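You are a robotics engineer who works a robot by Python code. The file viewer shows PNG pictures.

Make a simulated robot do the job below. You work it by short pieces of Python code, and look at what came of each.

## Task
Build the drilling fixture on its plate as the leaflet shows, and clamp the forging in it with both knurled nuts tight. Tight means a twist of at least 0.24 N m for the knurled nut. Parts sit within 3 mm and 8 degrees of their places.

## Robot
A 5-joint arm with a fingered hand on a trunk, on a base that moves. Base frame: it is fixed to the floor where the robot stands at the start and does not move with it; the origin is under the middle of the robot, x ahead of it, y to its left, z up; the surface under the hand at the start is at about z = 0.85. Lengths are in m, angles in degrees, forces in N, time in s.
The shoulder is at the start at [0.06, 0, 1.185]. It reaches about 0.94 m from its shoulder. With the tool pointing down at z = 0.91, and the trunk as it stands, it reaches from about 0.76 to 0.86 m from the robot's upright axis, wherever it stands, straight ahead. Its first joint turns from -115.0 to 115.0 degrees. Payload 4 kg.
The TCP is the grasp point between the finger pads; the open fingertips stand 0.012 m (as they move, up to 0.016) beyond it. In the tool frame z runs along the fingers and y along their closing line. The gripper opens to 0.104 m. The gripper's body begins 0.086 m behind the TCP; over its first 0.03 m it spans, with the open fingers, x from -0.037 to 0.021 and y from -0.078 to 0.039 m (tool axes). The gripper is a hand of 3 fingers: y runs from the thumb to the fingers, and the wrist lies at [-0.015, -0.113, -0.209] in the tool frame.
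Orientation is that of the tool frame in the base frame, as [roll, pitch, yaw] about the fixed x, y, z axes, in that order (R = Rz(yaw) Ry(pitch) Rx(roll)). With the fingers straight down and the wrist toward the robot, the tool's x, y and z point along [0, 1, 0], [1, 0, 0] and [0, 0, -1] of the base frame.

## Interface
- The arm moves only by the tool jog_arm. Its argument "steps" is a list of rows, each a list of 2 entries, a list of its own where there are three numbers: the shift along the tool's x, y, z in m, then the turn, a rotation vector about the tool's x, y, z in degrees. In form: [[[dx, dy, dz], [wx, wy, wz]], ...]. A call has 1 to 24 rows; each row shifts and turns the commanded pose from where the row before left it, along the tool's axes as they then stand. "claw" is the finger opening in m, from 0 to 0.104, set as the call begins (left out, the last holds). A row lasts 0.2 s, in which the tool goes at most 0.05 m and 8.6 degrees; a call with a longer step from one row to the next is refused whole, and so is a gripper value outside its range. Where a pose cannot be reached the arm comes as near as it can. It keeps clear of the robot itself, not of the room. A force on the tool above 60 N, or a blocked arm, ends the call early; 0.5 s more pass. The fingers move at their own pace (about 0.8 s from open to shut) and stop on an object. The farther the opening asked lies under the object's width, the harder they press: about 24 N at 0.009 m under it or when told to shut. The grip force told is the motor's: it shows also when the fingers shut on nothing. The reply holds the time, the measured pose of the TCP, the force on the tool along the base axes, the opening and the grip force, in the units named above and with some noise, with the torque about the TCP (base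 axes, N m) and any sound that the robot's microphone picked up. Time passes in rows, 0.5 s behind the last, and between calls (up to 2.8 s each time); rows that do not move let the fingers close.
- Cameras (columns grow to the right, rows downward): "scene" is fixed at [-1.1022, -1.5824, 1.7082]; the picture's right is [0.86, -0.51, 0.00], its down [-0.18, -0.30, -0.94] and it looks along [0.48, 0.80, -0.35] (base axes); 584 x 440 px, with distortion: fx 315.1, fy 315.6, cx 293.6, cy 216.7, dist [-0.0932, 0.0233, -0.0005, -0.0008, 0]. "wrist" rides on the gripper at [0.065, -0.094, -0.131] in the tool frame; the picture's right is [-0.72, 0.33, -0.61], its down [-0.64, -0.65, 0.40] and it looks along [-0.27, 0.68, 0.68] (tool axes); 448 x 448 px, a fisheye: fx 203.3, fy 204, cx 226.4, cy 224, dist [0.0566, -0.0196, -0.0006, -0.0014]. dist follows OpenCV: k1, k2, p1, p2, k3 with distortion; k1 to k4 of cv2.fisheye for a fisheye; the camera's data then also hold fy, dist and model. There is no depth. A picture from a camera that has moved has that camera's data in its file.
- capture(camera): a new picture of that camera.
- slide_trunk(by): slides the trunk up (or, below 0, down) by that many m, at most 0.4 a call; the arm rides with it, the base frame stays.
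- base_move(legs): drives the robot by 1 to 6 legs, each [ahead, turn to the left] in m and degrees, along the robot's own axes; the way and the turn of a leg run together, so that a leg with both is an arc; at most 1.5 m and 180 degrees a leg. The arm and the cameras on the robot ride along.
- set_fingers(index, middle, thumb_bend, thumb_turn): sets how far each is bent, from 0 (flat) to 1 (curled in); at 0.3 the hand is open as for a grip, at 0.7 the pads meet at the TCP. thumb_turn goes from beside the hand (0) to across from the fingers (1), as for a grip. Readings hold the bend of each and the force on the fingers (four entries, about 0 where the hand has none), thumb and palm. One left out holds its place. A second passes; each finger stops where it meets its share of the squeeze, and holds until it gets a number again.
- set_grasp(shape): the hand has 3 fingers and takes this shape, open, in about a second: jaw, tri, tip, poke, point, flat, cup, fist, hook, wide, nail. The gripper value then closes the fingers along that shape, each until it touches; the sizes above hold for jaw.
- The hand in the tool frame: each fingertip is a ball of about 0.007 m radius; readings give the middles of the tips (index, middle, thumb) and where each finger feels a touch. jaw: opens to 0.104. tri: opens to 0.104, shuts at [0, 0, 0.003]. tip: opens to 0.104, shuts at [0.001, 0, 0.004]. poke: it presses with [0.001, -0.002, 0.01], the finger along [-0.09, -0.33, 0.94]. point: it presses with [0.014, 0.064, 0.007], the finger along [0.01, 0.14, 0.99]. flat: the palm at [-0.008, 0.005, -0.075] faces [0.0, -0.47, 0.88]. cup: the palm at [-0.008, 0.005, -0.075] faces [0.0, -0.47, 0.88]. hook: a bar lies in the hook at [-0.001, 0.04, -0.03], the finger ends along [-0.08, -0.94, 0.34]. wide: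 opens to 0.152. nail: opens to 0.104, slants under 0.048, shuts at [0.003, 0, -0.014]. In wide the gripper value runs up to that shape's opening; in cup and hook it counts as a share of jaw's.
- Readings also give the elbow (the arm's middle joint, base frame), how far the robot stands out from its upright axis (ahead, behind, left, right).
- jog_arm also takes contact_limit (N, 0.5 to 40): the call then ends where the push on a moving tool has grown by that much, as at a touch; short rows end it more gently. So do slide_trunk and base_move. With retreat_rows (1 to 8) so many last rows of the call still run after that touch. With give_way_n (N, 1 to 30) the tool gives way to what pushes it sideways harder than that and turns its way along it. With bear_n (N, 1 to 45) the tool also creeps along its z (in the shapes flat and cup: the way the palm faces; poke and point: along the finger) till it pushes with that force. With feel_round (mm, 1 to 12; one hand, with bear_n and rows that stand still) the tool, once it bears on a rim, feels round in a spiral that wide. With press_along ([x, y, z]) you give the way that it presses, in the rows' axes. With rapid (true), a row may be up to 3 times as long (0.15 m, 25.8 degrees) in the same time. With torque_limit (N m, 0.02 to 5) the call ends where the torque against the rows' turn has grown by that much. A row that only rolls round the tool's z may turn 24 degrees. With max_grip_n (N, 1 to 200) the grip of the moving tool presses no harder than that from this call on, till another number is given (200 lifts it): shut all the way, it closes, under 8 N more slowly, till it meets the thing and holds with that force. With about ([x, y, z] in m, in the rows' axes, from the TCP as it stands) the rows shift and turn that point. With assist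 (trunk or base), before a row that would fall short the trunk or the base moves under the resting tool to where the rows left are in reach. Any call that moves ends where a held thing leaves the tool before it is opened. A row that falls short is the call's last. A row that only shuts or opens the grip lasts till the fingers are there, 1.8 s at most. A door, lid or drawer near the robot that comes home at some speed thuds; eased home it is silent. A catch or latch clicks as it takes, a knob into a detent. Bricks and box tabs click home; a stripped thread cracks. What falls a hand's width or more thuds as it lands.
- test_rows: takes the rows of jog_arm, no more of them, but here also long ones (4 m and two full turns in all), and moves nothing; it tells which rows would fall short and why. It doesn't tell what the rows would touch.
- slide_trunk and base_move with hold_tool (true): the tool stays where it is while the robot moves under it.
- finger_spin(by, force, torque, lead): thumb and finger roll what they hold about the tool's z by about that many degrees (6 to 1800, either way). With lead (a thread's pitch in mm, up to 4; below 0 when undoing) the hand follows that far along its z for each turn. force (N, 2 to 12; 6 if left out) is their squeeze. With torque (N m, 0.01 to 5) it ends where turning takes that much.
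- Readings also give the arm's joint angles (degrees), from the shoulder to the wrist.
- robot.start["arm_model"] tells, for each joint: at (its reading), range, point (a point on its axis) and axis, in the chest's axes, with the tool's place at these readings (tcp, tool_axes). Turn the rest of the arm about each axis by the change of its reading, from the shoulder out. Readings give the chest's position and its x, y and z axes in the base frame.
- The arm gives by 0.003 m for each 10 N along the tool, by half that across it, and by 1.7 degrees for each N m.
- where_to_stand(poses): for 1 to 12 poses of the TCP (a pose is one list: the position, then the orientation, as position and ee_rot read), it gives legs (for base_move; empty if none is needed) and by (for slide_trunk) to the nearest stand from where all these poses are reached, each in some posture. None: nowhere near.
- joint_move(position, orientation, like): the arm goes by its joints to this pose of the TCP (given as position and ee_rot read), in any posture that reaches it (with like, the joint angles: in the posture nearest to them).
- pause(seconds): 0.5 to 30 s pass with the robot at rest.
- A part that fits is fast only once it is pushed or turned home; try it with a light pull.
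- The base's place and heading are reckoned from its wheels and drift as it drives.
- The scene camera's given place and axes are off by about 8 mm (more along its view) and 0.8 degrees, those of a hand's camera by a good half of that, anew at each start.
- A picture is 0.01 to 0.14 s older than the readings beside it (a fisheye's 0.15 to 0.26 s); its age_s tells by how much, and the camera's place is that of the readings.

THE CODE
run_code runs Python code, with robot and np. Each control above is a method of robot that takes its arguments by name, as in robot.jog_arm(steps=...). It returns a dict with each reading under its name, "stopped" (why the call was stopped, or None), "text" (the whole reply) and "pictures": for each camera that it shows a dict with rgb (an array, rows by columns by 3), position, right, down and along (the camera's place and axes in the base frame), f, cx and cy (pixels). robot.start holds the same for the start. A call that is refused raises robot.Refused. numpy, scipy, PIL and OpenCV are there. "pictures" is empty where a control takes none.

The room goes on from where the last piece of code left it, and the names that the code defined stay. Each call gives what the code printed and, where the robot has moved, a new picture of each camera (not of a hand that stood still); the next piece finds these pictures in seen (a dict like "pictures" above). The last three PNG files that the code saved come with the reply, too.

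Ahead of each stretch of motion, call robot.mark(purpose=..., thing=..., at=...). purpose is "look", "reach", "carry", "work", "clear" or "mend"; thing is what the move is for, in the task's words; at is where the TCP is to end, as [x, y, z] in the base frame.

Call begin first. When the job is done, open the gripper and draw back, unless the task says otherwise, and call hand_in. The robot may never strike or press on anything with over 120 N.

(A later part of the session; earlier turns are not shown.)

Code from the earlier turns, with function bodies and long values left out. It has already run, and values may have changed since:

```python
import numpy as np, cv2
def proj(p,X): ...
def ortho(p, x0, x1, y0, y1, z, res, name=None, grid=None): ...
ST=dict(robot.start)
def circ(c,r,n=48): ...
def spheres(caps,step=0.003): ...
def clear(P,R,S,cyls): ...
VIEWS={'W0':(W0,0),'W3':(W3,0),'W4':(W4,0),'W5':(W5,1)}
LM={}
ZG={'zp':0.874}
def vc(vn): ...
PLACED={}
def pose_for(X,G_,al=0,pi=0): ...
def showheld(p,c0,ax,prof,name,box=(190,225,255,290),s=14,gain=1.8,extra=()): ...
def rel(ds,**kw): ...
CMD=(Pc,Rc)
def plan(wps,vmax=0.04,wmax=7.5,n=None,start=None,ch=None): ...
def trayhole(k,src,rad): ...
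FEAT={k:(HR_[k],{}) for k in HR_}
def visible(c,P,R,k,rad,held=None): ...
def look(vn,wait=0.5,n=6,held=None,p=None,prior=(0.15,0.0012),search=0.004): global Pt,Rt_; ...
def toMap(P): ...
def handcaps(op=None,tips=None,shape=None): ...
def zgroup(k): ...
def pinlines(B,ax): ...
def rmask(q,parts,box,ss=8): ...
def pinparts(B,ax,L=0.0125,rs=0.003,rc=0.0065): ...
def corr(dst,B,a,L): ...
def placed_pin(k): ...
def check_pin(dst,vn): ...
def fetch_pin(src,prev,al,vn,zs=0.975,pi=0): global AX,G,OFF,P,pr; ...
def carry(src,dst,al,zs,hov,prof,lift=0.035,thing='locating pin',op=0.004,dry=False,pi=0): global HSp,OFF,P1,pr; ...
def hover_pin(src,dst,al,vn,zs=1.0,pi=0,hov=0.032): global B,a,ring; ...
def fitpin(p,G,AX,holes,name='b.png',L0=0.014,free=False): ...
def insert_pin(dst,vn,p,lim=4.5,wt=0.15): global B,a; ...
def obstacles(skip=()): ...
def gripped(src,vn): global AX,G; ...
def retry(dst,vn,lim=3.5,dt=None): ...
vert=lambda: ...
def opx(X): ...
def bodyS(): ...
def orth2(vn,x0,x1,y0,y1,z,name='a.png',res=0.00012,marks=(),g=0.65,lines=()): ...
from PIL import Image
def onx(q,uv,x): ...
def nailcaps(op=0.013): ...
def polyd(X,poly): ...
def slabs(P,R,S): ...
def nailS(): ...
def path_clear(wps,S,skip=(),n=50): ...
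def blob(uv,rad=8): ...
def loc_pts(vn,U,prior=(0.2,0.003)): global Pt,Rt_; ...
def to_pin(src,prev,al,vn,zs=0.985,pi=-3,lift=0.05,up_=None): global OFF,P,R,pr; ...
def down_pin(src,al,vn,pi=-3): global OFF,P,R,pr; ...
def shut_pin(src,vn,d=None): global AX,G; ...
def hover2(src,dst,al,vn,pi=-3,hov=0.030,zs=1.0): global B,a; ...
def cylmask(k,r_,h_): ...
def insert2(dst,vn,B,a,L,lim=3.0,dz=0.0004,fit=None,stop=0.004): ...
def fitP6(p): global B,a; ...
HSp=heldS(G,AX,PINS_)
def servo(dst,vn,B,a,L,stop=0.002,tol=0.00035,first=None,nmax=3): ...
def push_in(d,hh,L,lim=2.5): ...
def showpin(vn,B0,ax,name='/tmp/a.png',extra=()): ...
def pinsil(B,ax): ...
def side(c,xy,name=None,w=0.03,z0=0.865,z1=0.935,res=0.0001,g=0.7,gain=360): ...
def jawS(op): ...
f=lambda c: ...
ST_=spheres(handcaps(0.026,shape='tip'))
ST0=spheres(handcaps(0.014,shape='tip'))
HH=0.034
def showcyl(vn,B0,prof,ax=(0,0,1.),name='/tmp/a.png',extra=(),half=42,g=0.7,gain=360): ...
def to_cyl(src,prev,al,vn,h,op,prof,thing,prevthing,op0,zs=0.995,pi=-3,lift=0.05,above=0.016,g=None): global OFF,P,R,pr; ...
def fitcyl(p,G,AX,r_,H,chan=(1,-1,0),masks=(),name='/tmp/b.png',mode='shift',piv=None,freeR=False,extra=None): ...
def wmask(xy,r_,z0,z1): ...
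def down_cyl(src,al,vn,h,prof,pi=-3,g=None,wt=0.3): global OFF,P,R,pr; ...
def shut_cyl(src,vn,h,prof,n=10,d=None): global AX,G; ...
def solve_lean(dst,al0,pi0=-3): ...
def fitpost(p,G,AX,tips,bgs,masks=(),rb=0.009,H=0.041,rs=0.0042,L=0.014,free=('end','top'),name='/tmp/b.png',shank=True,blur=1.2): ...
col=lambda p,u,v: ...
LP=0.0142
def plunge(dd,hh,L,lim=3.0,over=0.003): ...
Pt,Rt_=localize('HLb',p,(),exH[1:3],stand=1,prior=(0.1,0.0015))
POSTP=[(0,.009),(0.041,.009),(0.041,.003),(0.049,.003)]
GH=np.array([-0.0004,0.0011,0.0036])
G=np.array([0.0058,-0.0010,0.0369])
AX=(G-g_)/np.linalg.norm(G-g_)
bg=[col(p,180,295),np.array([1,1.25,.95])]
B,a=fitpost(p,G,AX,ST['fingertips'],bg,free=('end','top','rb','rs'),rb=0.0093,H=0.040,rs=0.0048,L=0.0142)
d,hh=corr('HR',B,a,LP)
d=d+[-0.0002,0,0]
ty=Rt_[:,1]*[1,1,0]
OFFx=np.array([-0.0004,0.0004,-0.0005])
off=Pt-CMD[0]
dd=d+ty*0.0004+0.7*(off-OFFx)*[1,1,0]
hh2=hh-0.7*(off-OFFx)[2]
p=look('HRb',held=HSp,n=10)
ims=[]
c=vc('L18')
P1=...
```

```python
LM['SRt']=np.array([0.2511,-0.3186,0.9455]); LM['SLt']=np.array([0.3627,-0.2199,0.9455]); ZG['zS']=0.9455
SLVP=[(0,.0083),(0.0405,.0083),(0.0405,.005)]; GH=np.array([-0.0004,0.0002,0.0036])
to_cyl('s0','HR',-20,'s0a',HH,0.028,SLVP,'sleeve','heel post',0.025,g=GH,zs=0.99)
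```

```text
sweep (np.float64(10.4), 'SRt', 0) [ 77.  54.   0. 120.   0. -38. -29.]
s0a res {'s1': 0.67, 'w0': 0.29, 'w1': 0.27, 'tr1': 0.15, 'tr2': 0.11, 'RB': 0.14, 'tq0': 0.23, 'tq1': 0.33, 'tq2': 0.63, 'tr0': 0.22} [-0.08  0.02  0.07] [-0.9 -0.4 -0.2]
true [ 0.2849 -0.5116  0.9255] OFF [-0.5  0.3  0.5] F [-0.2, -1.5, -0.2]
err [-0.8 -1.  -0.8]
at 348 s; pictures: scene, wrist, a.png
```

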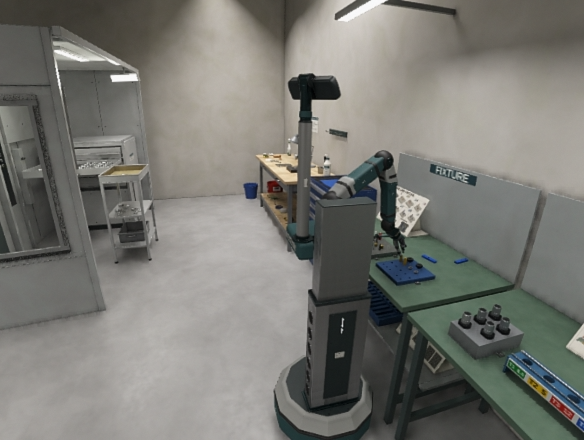

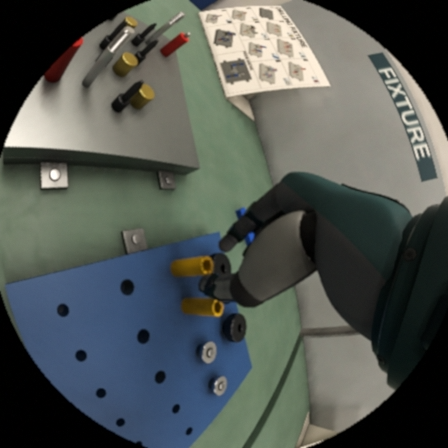

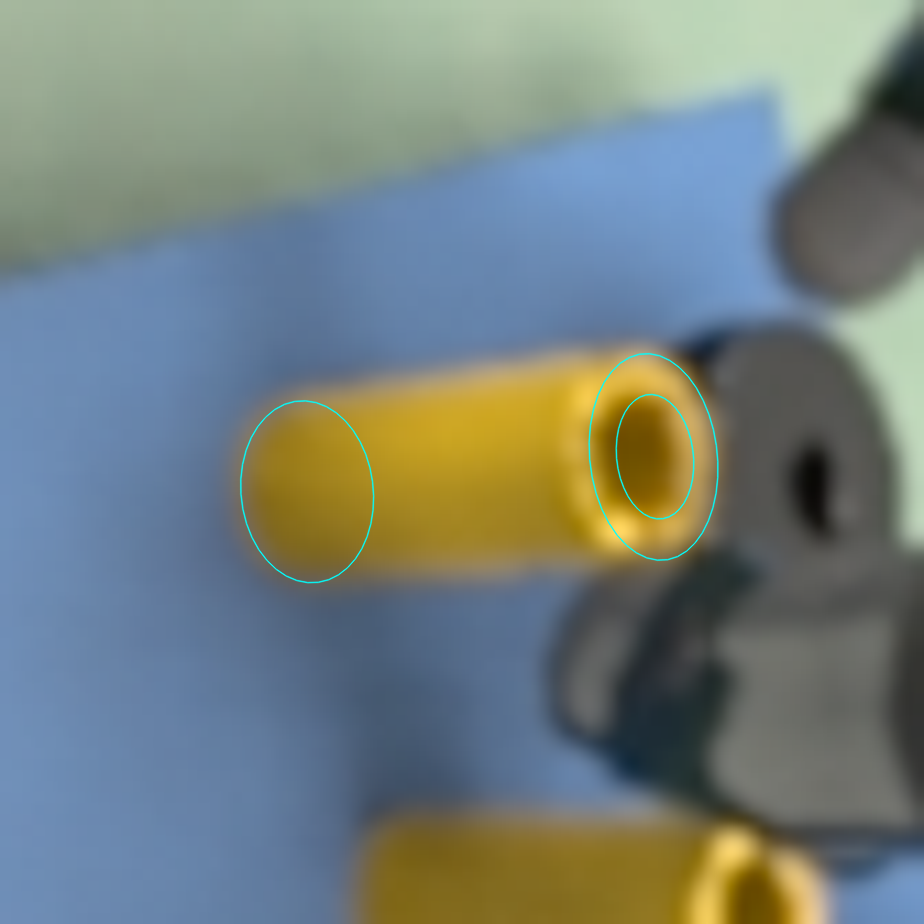

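```python
SLVP=[(0,.0085),(0.0393,.0085),(0.0393,.005)]; HS_=0.033; LM['s0'][:2]+=[0.0001,0.0002]
def grab_cyl(src,al,vn,h,prof,g,n=10):
    e=down_cyl(src,al,vn+'b',h,prof,g=g); assert np.linalg.norm(e[:2])<0.0025
    shut_cyl(src,vn+'c',h,prof,n=n,d=None if (abs(e[0])<0.0008 and abs(e[1])<0.0013) else np.r_[e[:2]*.6,0])
grab_cyl('s0',-20,'s0',HS_,SLVP,GH)
```

```text
s0b res {'w0': 0.32, 'w1': 0.55, 'tr1': 0.15, 'tr2': 0.05, 'RB': 0.14, 'tq0': 0.1, 'tq1': 0.29, 'tq2': 0.38, 'tr0': 0.26} [-0.06  0.04  0.09] [-1.7  0.2  0.3]
true [ 0.2847 -0.5125  0.9067] OFF [-0.8  0.1 -1.1] F [0.2, -0.6, -0.9]
grip point [-0.5 -0.2  2.5]
clock: 351.6 | position: [0.2859, -0.5121, 0.9076] | ft_force: [0.4, -0.4, 0.2] | mean force: [-0.01, 0.02, 0.04] | torque: [-0.03, 0.01, 0.02] | grip_width: 0.0109 | finger_force: 10.1 | bend: [0.67, 0.99, 0.65, 1.0] | finger forces: [9.1, 0.0, 0.1, 0.0, 9.1, 0.0] | fingertips: [[0.0004, 0.0111, 0.004], [-0.008, -0.0029, -0.0561], [-0.0002, -0.0154, 0.003]] | touch: [[0.0016, 0.0057, 0.0046], -, [-0.0007, -0.0093, 0.0028]] | rot [176.7, 19.9, 109.9] | cmd [ 0.2855 -0.5126  0.9077]
s0c res {'s1': 0.33, 'w0': 0.24, 'w1': 0.48, 'tr1': 0.14, 'tr2': 0.07, 'RB': 0.18, 'tq0': 0.14, 'tq1': 0.34, 'tq2': 0.39, 'tr0': 0.25} [-0.05  0.08  0.1 ] [-1.5  0.3  0.4]
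true [ 0.2847 -0.5124  0.9067] OFF [-0.8  0.2 -1.1] F [0.4, -0.4, 0.2]
[ 0.0107 -0.0019  0.0335] [ 0.3419 -0.0513  0.9384] grip point [-0.5937 -0.2509  2.5666]
at 352 s; pictures: scene, wrist, a.png, b.png
```

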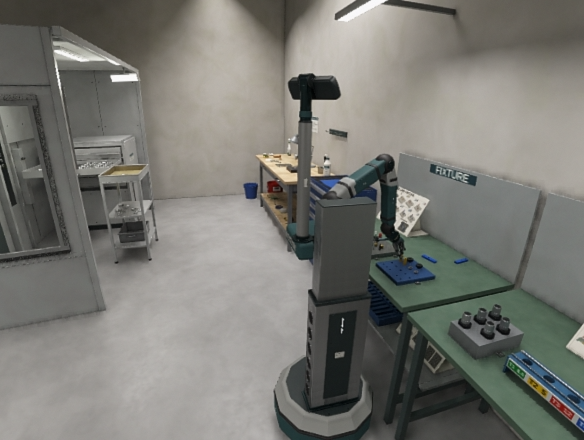

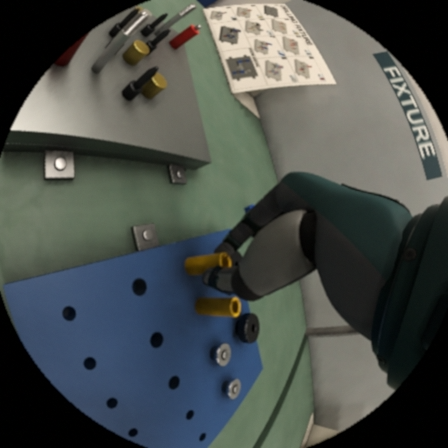

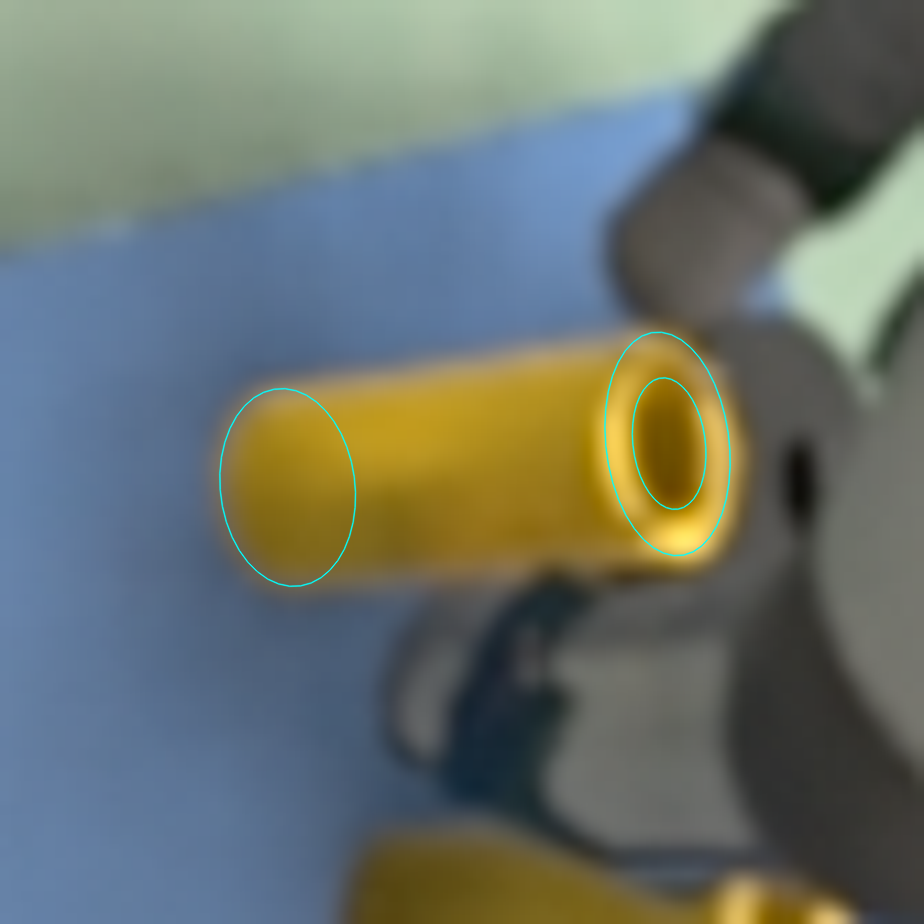

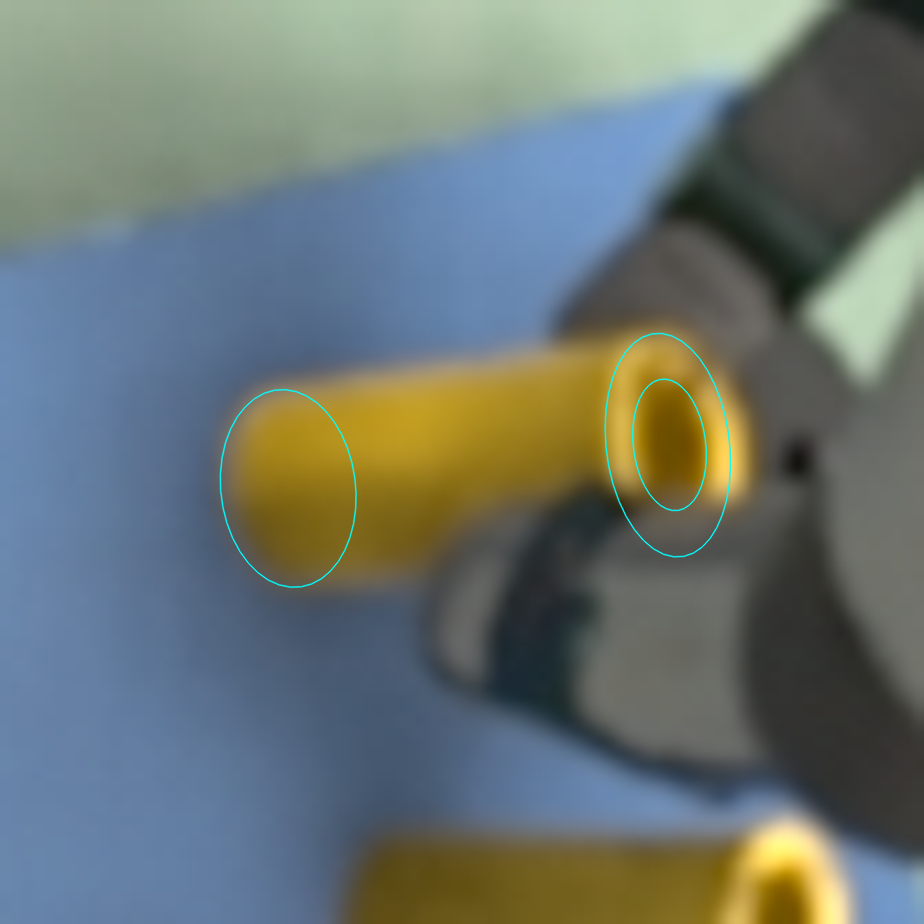

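```python
G=G-AX*0.0006; SLVS=[(-z,.0088) for z in np.arange(0.006,0.037,0.006)]
carry('s0','SLt',-20,1.01,0.009,SLVS,pi=-3,thing='sleeve',op=0.012,lift=0.045)
p=look('SLa',held=HSp,n=14); print(ST['finger forces'],ST['touch'],ST['grip_width'])
showheld(p,G,-AX,SLVP,'/tmp/a.png',box=(150,220,250,310),s=10,gain=1.6,extra=[((circ(LM['SLt']-[0,0,z],r_)-Pt)@Rt_,(255,0,0)) for z,r_ in((0,.0037),(0.001,.0045),(0.0225,.0045),(0.0687,.0045))]); corr('SLt',G,AX,0)
```

```text
sweep (np.float64(6.2), 'SLt', 59)
clock: 355.1 | position: [0.3624, -0.2188, 0.9884] | ft_force: [0.8, 0.7, 0.1] | torque: [0.0, -0.03, -0.02] | grip_width: 0.0119 | finger_force: 9.6 | bend: [0.66, 1.0, 0.64, 1.0] | finger forces: [9.8, 0.0, 0.0, 0.0, 9.8, 0.0] | fingertips: [[0.0004, 0.0111, 0.004], [-0.0086, -0.0019, -0.0589], [0.001, -0.0139, 0.0016]] | touch: [[0.0009, 0.0079, 0.0043], -, [0.0007, -0.0089, 0.0027]] | rot [176.7, 19.8, 137.2] | cmd [ 0.362  -0.2191  0.9891]
SLa res {'RA': 0.07, 'RC': 0.08} [ 0.03  0.   -0.08] [-0.4 -0.6 -0.4]
true [ 0.3611 -0.2186  0.9886] OFF [-0.9  0.5 -0.6] F [-0.5, -0.4, 0.1]
[9.9, 0.0, 0.0, 0.0, 9.9, 0.0] [[0.0009, 0.0072, 0.0038], None, [0.0016, -0.0083, 0.0032]] 0.0118
end above plate 8.4 mm, shift [ 0.7 -0.3]
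at 356 s; pictures: scene, wrist, a.png
```

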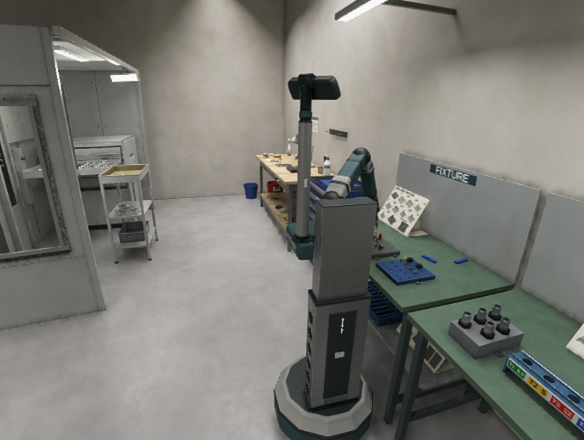

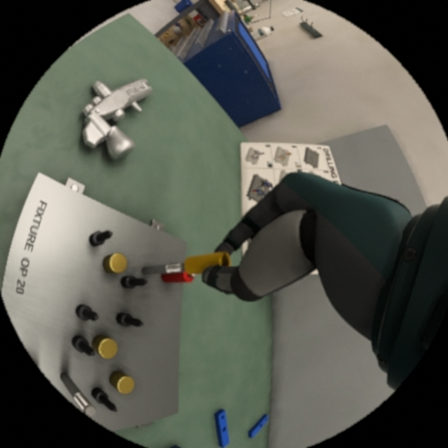

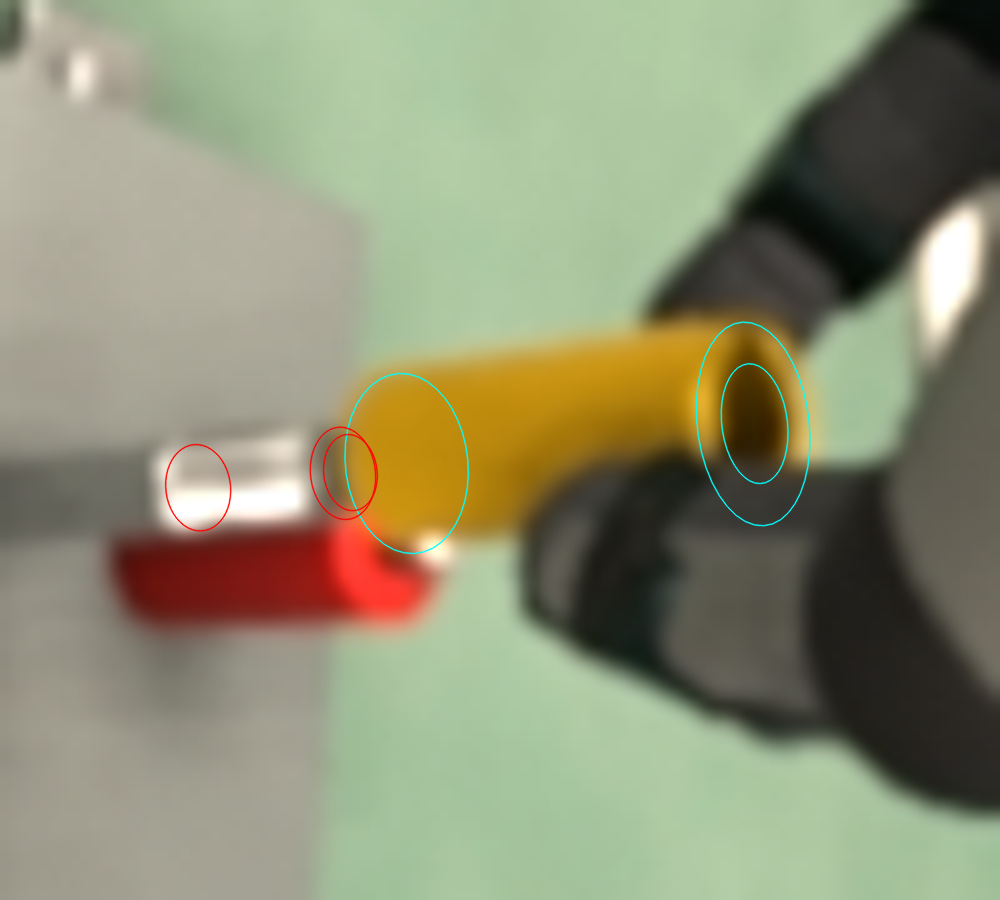

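```python
def sleeve_down(dd,hh,depth,lim=3.5):
    w=hh-0.002; n=int(np.ceil((depth-0.0065)/0.005))
    rows=[dd*.6+[0,0,-w*.5],dd*.4+[0,0,-w*.5]]+[[0,0,-0.0013]]*5+[[0,0,-0.002]]+[[0,0,-(depth-0.0065)/n]]*n
    return rel(rows,contact_limit=lim)
robot.mark(purpose='work',thing='sleeve',at=(P1-[0,0,0.051]).tolist())
sleeve_down(np.array([0.00075,-0.0003,0]),0.008,0.050)
p=look('SLb',held=HSp,n=8); print('sleeve foot above plate',(Pt+Rt_@G)[2]-ZG['zp'],ST['finger forces'],ST['mean force'])
showheld(p,G,-AX,SLVP,'/tmp/a.png',box=(150,220,250,310),s=10,gain=1.6);
```

```text
clock: 359.4 | position: [0.3615, -0.2191, 0.9303] | ft_force: [-0.3, -0.3, -0.1] | torque: [0.02, 0.02, 0.0] | grip_width: 0.0118 | finger_force: 9.8 | bend: [0.66, 1.0, 0.64, 1.0] | finger forces: [9.8, 0.0, 0.0, 0.1, 9.8, 0.1] | fingertips: [[0.0004, 0.0111, 0.004], [-0.0086, -0.0019, -0.0589], [-0.0006, -0.0136, 0.002]] | touch: [[0.0013, 0.0077, 0.0034], -, [0.001, -0.0088, 0.0033]] | rot [176.7, 19.8, 137.1] | cmd [ 0.3628 -0.2194  0.9311]
SLb res {'RA': 0.06, 'RC': 0.09} [ 0.07 -0.01 -0.11] [-1.7 -0.8 -1. ]
true [ 0.3611 -0.2187  0.9306] OFF [-1.6  0.7 -0.5] F [0.1, 0.1, -0.6]
sleeve foot above plate 0.019168586773496976 [9.9, 0.1, 0.0, 0.0, 9.7, 0.1] [0.11, 0.21, -0.13]
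at 360 s; pictures: scene, wrist, a.png
```

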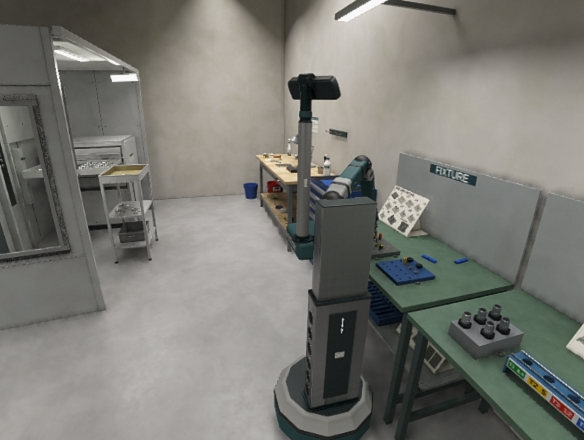

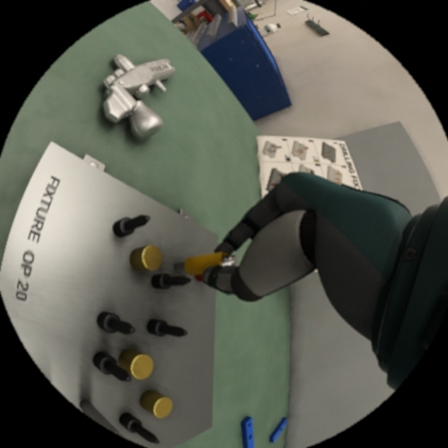

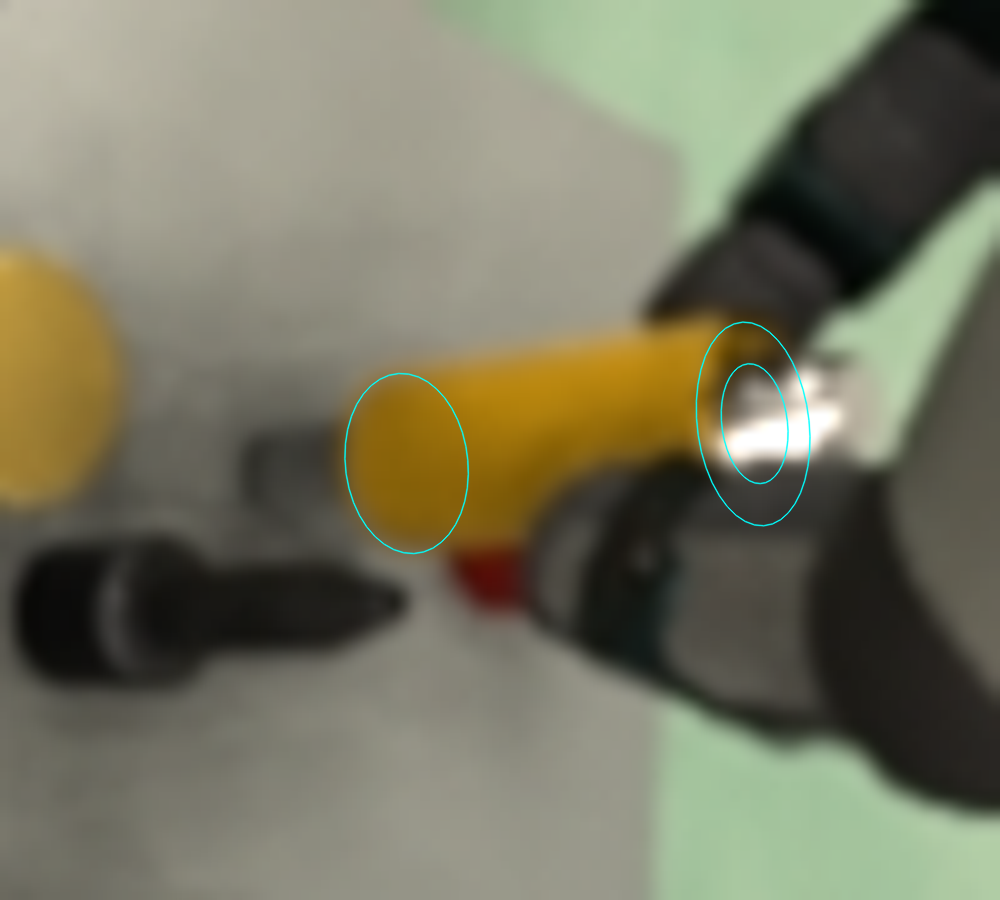

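```python
LM['slL']=np.r_[LM['SLt'][:2],ZG['zp']]; PLACED['slL']=(0.0085,0.0395); FEAT.pop('s1',None)
to_cyl('s1','SLt',-20,'s1a',HS_,0.028,SLVP,'sleeve','sleeve',0.023,g=GH,zs=0.995,lift=0.045)
```

```text
sweep (np.float64(7.3), 'P2', 0) [ 81.  54.   0. 121.   0. -39. -29.]
s1a res {'w0': 0.4, 'w1': 0.46, 'tr1': 0.21, 'tr2': 0.21, 'tq0': 0.23, 'tq1': 0.1, 'tq2': 0.29, 'tq3': 0.36, 'tr0': 0.34, 'tq4': 0.29} [ 0.05 -0.11  0.14] [-1.   0.1 -0.3]
true [ 0.273  -0.5506  0.9242] OFF [-2.8  0.2  0.2] F [0.0, 0.1, 0.4]
err [ 1.5 -0.9 -0.5]
at 366 s; pictures: scene, wrist, a.png
```

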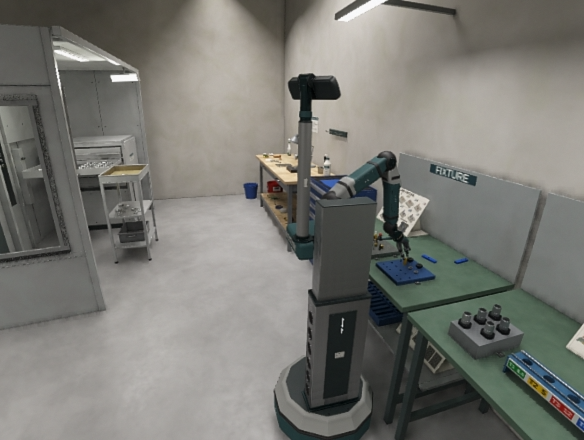

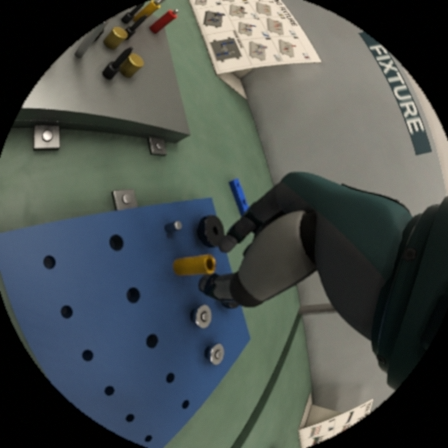

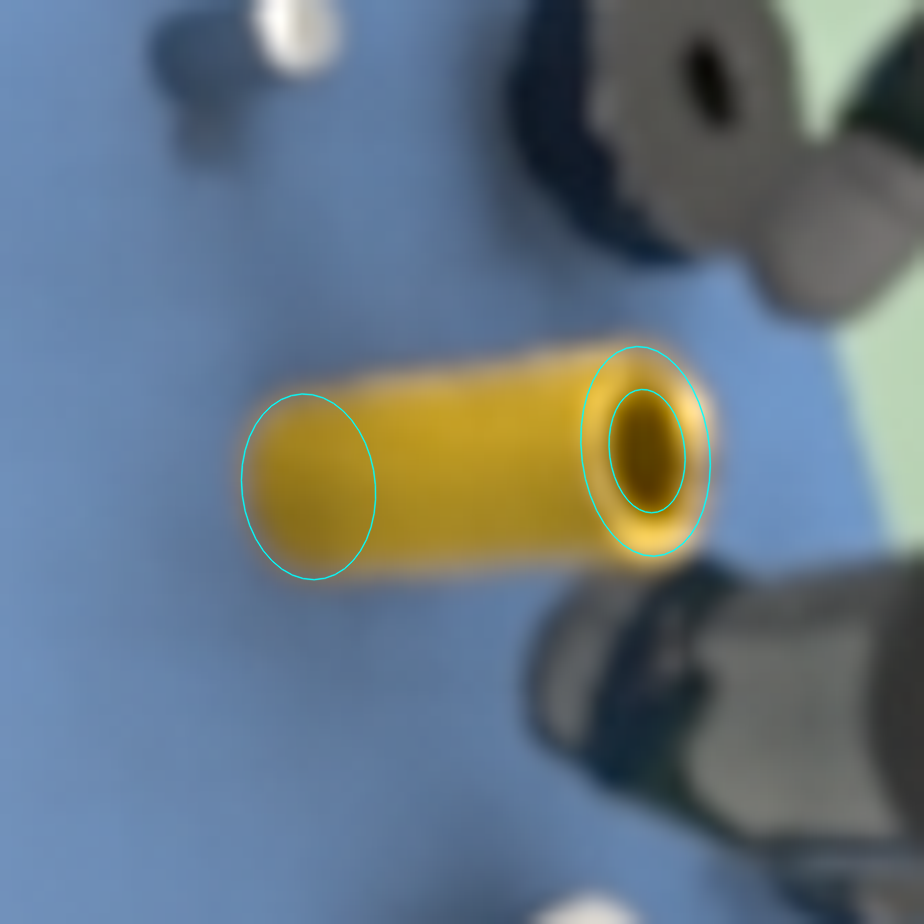

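```python
PLACED_T={'s0':(0.004,0.016)}
grab_cyl('s1',-20,'s1',HS_,SLVP,GH)
assert ST['finger forces'][0]>5 and ST['finger forces'][4]>5
carry('s1','SRt',-20,1.0,0.009,SLVS,pi=-3,thing='sleeve',op=0.012,lift=0.045)
p=look('SRa',held=HSp,n=14); print(ST['finger forces'],ST['touch'],ST['grip_width'])
showheld(p,G,-AX,SLVP,'/tmp/a.png',box=(150,220,250,310),s=10,gain=1.6,extra=[((circ(LM['SRt']-[0,0,z],r_)-Pt)@Rt_,(255,0,0)) for z,r_ in((0,.0037),(0.001,.0045),(0.0225,.0045),(0.0687,.0045))]); corr('SRt',G,AX,0)
```

```text
s1b res {'w0': 0.31, 'w1': 0.17, 'tr1': 0.14, 'tr2': 0.15, 'tq0': 0.11, 'tq1': 0.14, 'tq2': 0.3, 'tq3': 0.37, 'tr0': 0.33} [ 0.12 -0.05  0.05] [-0.5  0.2 -0.6]
true [ 0.2743 -0.5521  0.9067] OFF [-2.2 -0.5 -1.1] F [-0.6, 0.6, 0.8]
grip point [-0.2  0.6  2.5]
clock: 369.1 | position: [0.2744, -0.5514, 0.9081] | ft_force: [0.5, -0.3, -0.2] | mean force: [0.01, -0.03, 0.12] | torque: [0.0, 0.0, 0.0] | grip_width: 0.0098 | finger_force: 9.9 | bend: [0.67, 0.98, 0.65, 1.0] | finger forces: [9.4, 0.0, 0.0, 0.0, 9.1, 0.1] | fingertips: [[0.0003, 0.0102, 0.0038], [-0.0089, -0.0028, -0.0552], [0.0003, -0.0147, 0.0025]] | touch: [[0.0008, 0.0059, 0.0038], -, [0.0003, -0.0107, 0.0032]] | rot [177.1, 20.1, 105.9] | cmd [ 0.2765 -0.5516  0.9078]
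s1c res {'w0': 0.31, 'w1': 0.2, 'tr1': 0.18, 'tr2': 0.14, 'tq0': 0.1, 'tq1': 0.13, 'tq2': 0.31, 'tq3': 0.38, 'tr0': 0.32} [ 0.13 -0.04  0.04] [-0.6  0.3 -0.6]
true [ 0.2743 -0.5521  0.9067] OFF [-2.2 -0.5 -1.2] F [0.5, -0.3, -0.2]
[ 0.0112 -0.0011  0.0334] [ 0.3448 -0.0496  0.9374] grip point [-0.2162  0.5757  2.4633]
sweep (np.float64(6.2), 'SRt', 59)
clock: 372.2 | position: [0.2485, -0.3154, 0.9903] | ft_force: [-0.4, -0.3, 0.2] | torque: [-0.03, 0.0, 0.01] | grip_width: 0.011 | finger_force: 10.0 | bend: [0.66, 1.0, 0.64, 1.0] | finger forces: [10.0, 0.0, 0.1, 0.0, 10.1, 0.0] | fingertips: [[0.0003, 0.0102, 0.0038], [-0.0096, -0.0015, -0.0597], [0.0005, -0.0145, 0.0034]] | touch: [[0.0004, 0.0055, 0.005], -, [0.0008, -0.0108, 0.0027]] | rot [176.7, 19.8, 132.4] | cmd [ 0.2502 -0.3187  0.9897]
SRa res {'tr1': 0.17, 'RA': 0.27, 'RB': 0.2, 'tq0': 0.16, 'tr0': 0.09} [ 0.06  0.01 -0.14] [-0.8  0.5  1. ]
true [ 0.2491 -0.3166  0.9903] OFF [-1.1  2.1  0.6] F [0.0, -0.1, -0.6]
[10.0, 0.0, 0.0, 0.1, 10.1, 0.0] [[0.0007, 0.006, 0.0042], None, [0.0012, -0.0087, 0.0028]] 0.011
end above plate 9.6 mm, shift [ 0.9 -2. ]
at 373 s; pictures: scene, wrist, b.png, a.png
```

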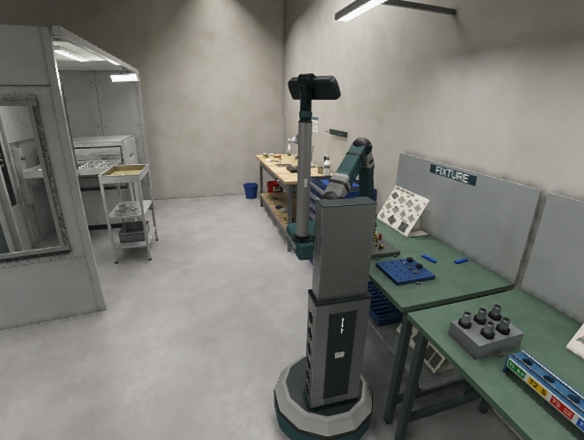

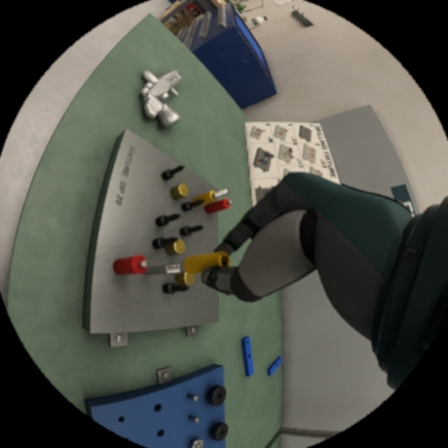

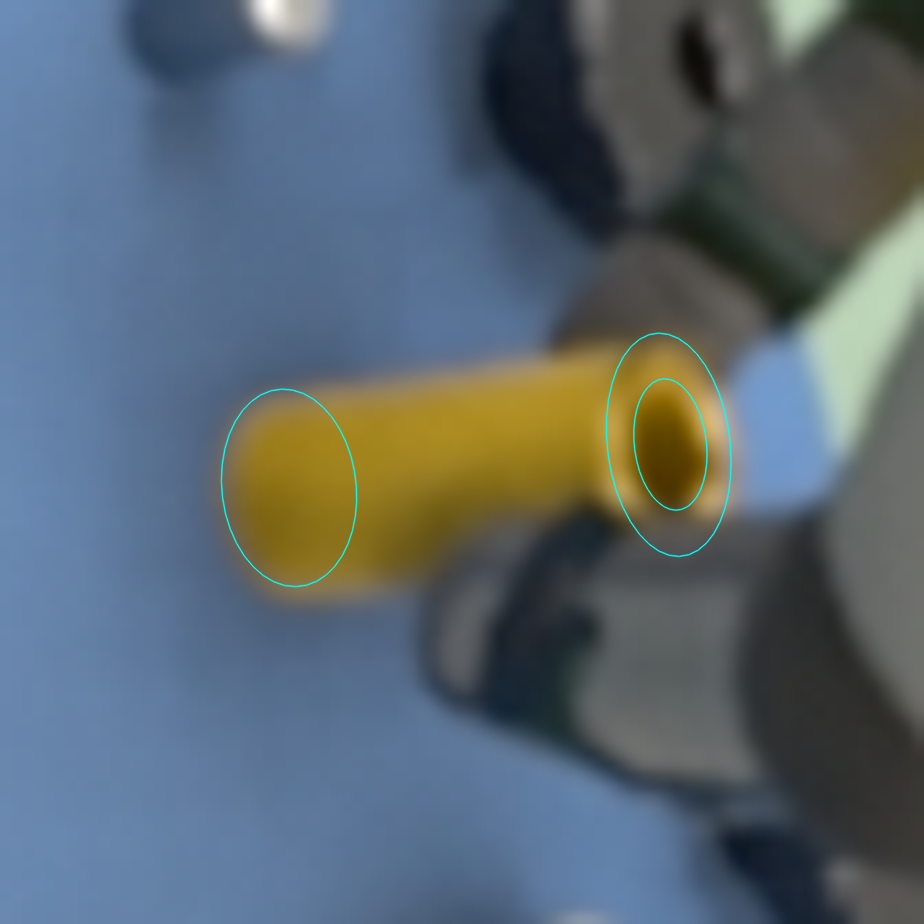

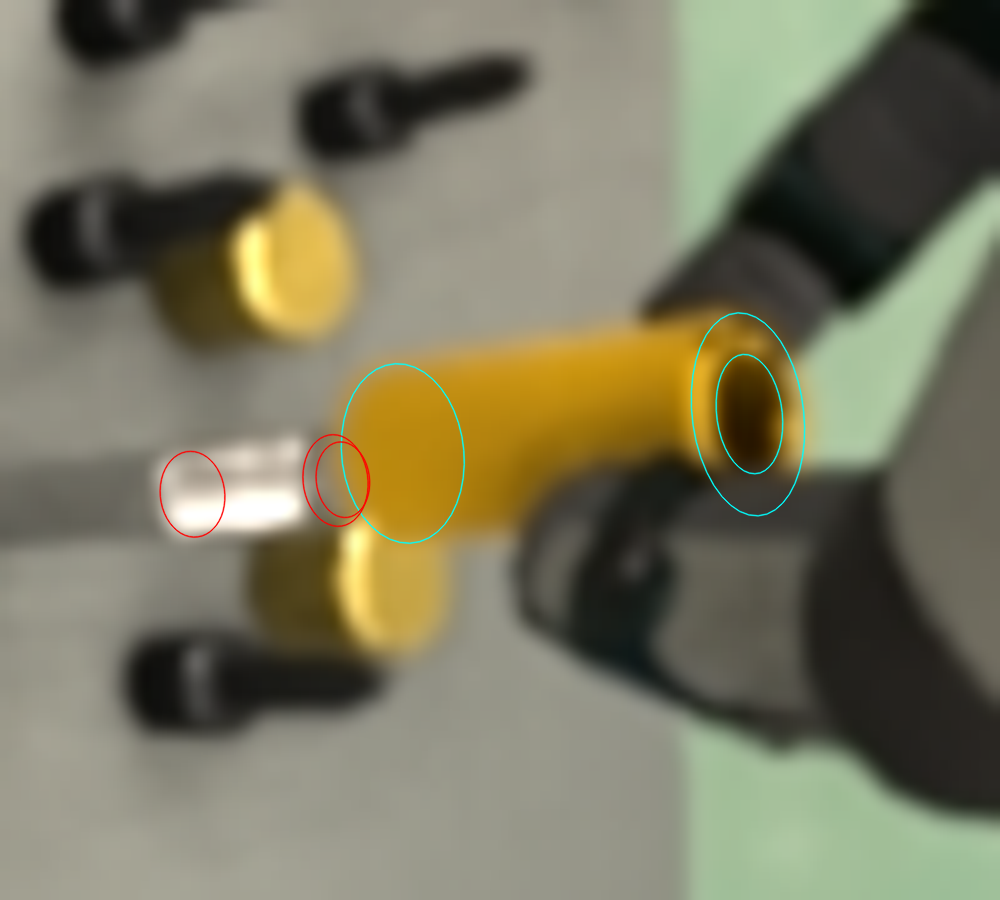

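```python
robot.mark(purpose='work',thing='sleeve',at=(P1-[0,0,0.051]).tolist())
sleeve_down(np.array([0.0011,-0.0007,0]),0.0088,0.0505)
p=look('SRb',held=HSp,n=8); print('sleeve foot above plate',(Pt+Rt_@G)[2]-ZG['zp'],ST['finger forces'],ST['mean force'])
showheld(p,G,-AX,SLVP,'/tmp/a.png',box=(150,220,250,310),s=10,gain=1.6);
```

```text
clock: 376.2 | position: [0.2516, -0.318, 0.9489] | ft_force: [1.1, 1.5, 0.5] | torque: [0.02, -0.02, 0.0] | grip_width: 0.0111 | finger_force: 9.5 | bend: [0.66, 1.0, 0.64, 1.0] | finger forces: [10.4, 0.0, 0.0, 0.0, 9.0, 0.1] | fingertips: [[0.0021, 0.0106, 0.0037], [-0.0096, -0.0015, -0.0597], [0.001, -0.0144, 0.0016]] | touch: [[0.002, 0.0071, 0.0036], -, [0.0007, -0.0078, 0.0029]] | stopped in row 15: the force on the tool changed by as much as was asked; the commanded pose now lies on the row's line, as far along as the tool got | rot [176.8, 19.9, 132.4] | cmd [ 0.25   -0.3193  0.9488]
SRb res {'RA': 0.31, 'RB': 0.59, 'tr0': 0.09} [-0.09  0.05 -0.1 ] [-1.6  0.1 -0.5]
true [ 0.2506 -0.3187  0.9484] OFF [ 0.6  0.6 -0.4] F [1.8, 1.5, -0.1]
sleeve foot above plate 0.03635531479904608 [10.6, 0.0, 0.0, 0.1, 8.7, 0.1] [1.28, 0.83, 0.13]
at 377 s; pictures: scene, wrist, a.png
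```

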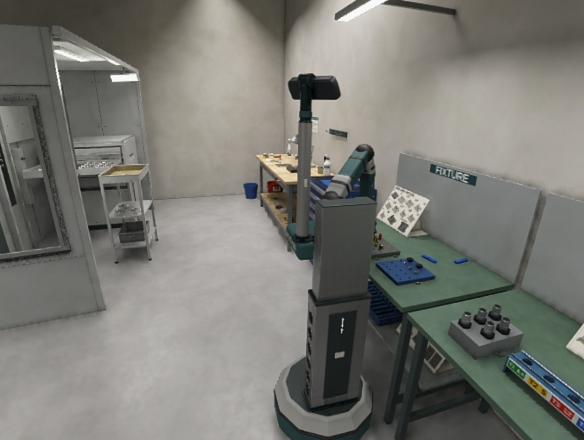

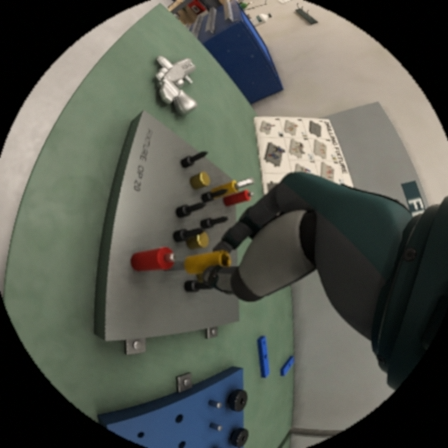

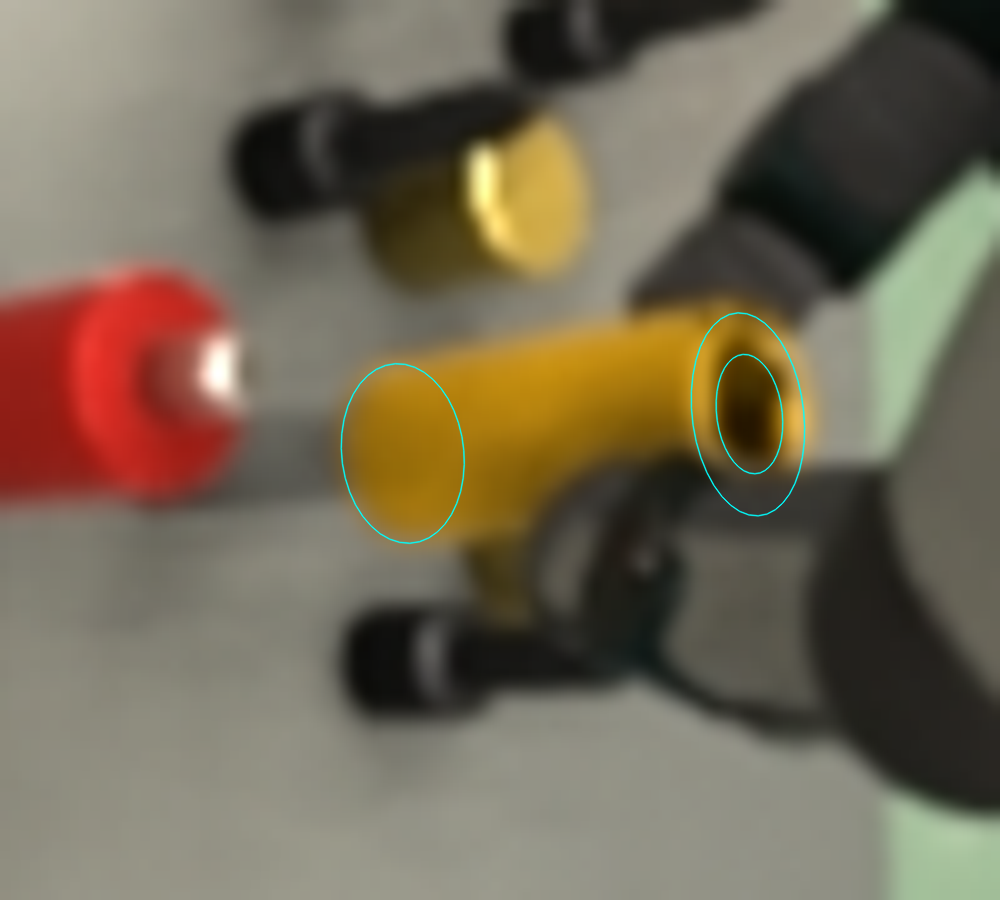

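```python
rel([[0.0007,0.0005,-0.002],[0.0002,0.0001,-0.005],[0,0,-0.005],[0,0,-0.005]],contact_limit=5)
print(ST['finger forces'])
```

```text
clock: 378.0 | position: [0.2523, -0.3201, 0.9322] | ft_force: [1.0, 2.5, 0.4] | torque: [0.0, -0.02, 0.01] | grip_width: 0.0113 | finger_force: 9.7 | bend: [0.65, 1.0, 0.64, 1.0] | finger forces: [10.8, 0.1, 0.1, 0.0, 8.9, 0.0] | fingertips: [[0.0011, 0.0112, 0.0039], [-0.0096, -0.0015, -0.0597], [0.0016, -0.0139, 0.0023]] | touch: [[0.0009, 0.0073, 0.0039], -, [0.0017, -0.0084, 0.003]] | rot [176.8, 20.0, 132.3] | cmd [ 0.2509 -0.3187  0.9318]
[10.8, 0.1, 0.1, 0.0, 8.9, 0.0]
at 378 s; pictures: scene, wrist
```

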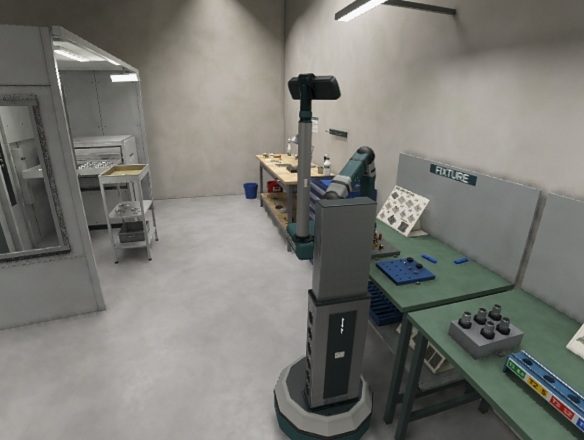

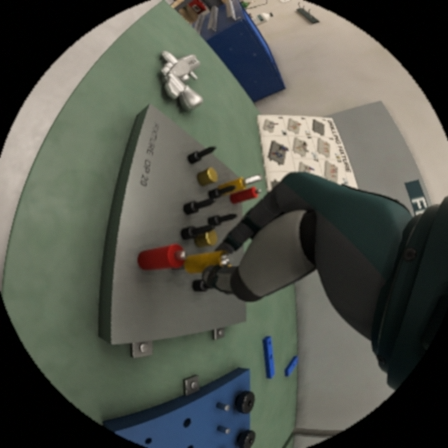

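```python
LM['slR']=np.r_[LM['SRt'][:2],ZG['zp']]; PLACED['slR']=(0.0085,0.0395)
FC=np.array([0.32,0.02,0.865]); rows=[]
for vn in VIEWS:
    c=vc(vn); uv=proj(c,FC)[0]; d=FC-c['position']; L=np.linalg.norm(d)
    if np.hypot(uv[0]-226,uv[1]-224)<225 and (uv>15).all() and (uv<433).all(): rows.append((vn,round(L,3),round(np.degrees(np.arcsin(-d[2]/L))),round(np.degrees(np.arctan2(d[1],d[0]))),uv.round(0).tolist(),VIEWS[vn][1]))
for r_ in rows: print(r_)
```

```text
('W0', np.float64(0.483), 77, 107, [37.0, 330.0], 0)
('W3', np.float64(0.27), 71, -140, [100.0, 399.0], 0)
('W5', np.float64(0.565), 37, 64, [41.0, 105.0], 1)
('W9', np.float64(0.392), 29, 69, [63.0, 73.0], 1)
('W15', np.float64(0.357), 30, 66, [62.0, 97.0], 1)
('W16', np.float64(0.351), 28, 66, [62.0, 88.0], 1)
('W19', np.float64(0.306), 33, 60, [150.0, 97.0], 1)
('W20', np.float64(0.298), 30, 61, [155.0, 88.0], 1)
('W21', np.float64(0.388), 40, 62, [100.0, 124.0], 1)
('W24', np.float64(0.356), 33, 61, [113.0, 99.0], 1)
('W25', np.float64(0.353), 33, 60, [116.0, 97.0], 1)
('W26', np.float64(0.345), 30, 61, [118.0, 89.0], 1)
('P1a', np.float64(0.308), 40, 56, [133.0, 133.0], 1)
('P1b', np.float64(0.305), 39, 56, [135.0, 128.0], 1)
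('P1c', np.float64(0.304), 39, 57, [133.0, 128.0], 1)
('P1d', np.float64(0.294), 37, 57, [136.0, 120.0], 1)
('P3a', np.float64(0.356), 35, 68, [73.0, 107.0], 1)
('P3b', np.float64(0.336), 30, 68, [76.0, 87.0], 1)
('P5a', np.float64(0.384), 33, 61, [88.0, 108.0], 1)
('P5b', np.float64(0.375), 30, 61, [91.0, 98.0], 1)
('P5c', np.float64(0.376), 30, 61, [91.0, 97.0], 1)
('P5d', np.float64(0.372), 29, 61, [92.0, 95.0], 1)
('P5e', np.float64(0.372), 29, 61, [92.0, 95.0], 1)
('L1', np.float64(0.379), 30, 69, [117.0, 42.0], 1)
('L2', np.float64(0.369), 27, 69, [121.0, 34.0], 1)
('L3', np.float64(0.369), 27, 69, [121.0, 33.0], 1)
('L4', np.float64(0.41), 22, 64, [109.0, 36.0], 1)
('L8', np.float64(0.433), 35, 65, [34.0, 144.0], 1)
('L18', np.float64(0.576), 3, 65, [318.0, 30.0], 1)
('L19', np.float64(0.576), 2, 64, [324.0, 34.0], 1)
('L20', np.float64(0.576), 3, 62, [314.0, 45.0], 1)
('P5f', np.float64(0.382), 33, 62, [88.0, 105.0], 1)
('P5g', np.float64(0.366), 29, 62, [92.0, 88.0], 1)
('P6a', np.float64(0.417), 29, 65, [68.0, 83.0], 1)
('P6b', np.float64(0.411), 28, 66, [69.0, 76.0], 1)
('P6c', np.float64(0.41), 27, 66, [69.0, 73.0], 1)
('P6d', np.float64(0.416), 28, 65, [62.0, 87.0], 1)
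('P6e', np.float64(0.417), 28, 65, [60.0, 87.0], 1)
('P6f0', np.float64(0.41), 27, 65, [61.0, 82.0], 1)
('P6f1', np.float64(0.41), 27, 65, [62.0, 81.0], 1)
('P6f2', np.float64(0.411), 27, 65, [62.0, 80.0], 1)
('P6g', np.float64(0.403), 25, 65, [64.0, 73.0], 1)
('P2a', np.float64(0.334), 27, 63, [180.0, 85.0], 1)
('P2b', np.float64(0.332), 27, 63, [183.0, 84.0], 1)
('P2c', np.float64(0.331), 26, 63, [184.0, 83.0], 1)
('P2d', np.float64(0.335), 28, 63, [178.0, 87.0], 1)
('P2e', np.float64(0.325), 24, 63, [190.0, 80.0], 1)
('P2f', np.float64(0.324), 24, 63, [191.0, 80.0], 1)
('HLa', np.float64(0.309), 34, 75, [106.0, 71.0], 1)
('HLb', np.float64(0.296), 29, 75, [118.0, 56.0], 1)
('HRa', np.float64(0.437), 26, 54, [177.0, 83.0], 1)
('HRb', np.float64(0.424), 23, 54, [187.0, 73.0], 1)
('SLa', np.float64(0.345), 40, 68, [122.0, 103.0], 1)
('SLb', np.float64(0.311), 32, 68, [146.0, 80.0], 1)
('SRa', np.float64(0.452), 30, 57, [165.0, 88.0], 1)
('SRb', np.float64(0.433), 25, 58, [179.0, 75.0], 1)
at 378 s; pictures: none, as the robot has not moved
```

```python
ims=[]
for vn in('W3','W0','SLa','P1a'):
    c=vc(vn); q=dict(c); q['rgbf']=np.clip(c.get('rgbf',c['rgb']).astype(np.float32)*1.15,0,255); ims.append(ortho(q,0.23,0.41,-0.09,0.13,0.868,0.0003,None,0.02))
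Image.fromarray(np.concatenate([np.concatenate(ims[:2],1),np.concatenate(ims[2:],1)],0)).save('/tmp/a.png')
ims=[]
for vn in('HLa','HLb','SLb','P2a','W20','L18'):
    c=vc(vn); uv=proj(c,FC)[0].astype(int); dz=proj(c,FC+[0,0,0.02])[0]-proj(c,FC)[0]; ang=np.degrees(np.arctan2(dz[0],-dz[1]))
    M=cv2.getRotationMatrix2D((float(uv[0]),float(uv[1])),ang,4.5); M[:,2]+=np.array([260,200])-uv
    ims.append(cv2.warpAffine(np.clip(c.get('rgbf',c['rgb']).astype(np.float32)*1.15,0,255).astype(np.uint8),M,(520,400),flags=cv2.INTER_CUBIC))
Image.fromarray(np.concatenate([np.concatenate(ims[:3],1),np.concatenate(ims[3:],1)],0)).save('/tmp/b.png')
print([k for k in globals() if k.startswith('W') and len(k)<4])
```

```text
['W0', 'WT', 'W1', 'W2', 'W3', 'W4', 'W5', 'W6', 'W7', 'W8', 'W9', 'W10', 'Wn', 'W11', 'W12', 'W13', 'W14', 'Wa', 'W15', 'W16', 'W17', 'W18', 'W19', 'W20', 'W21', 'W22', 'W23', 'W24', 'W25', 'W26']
at 378 s; pictures: a.png, b.png
```

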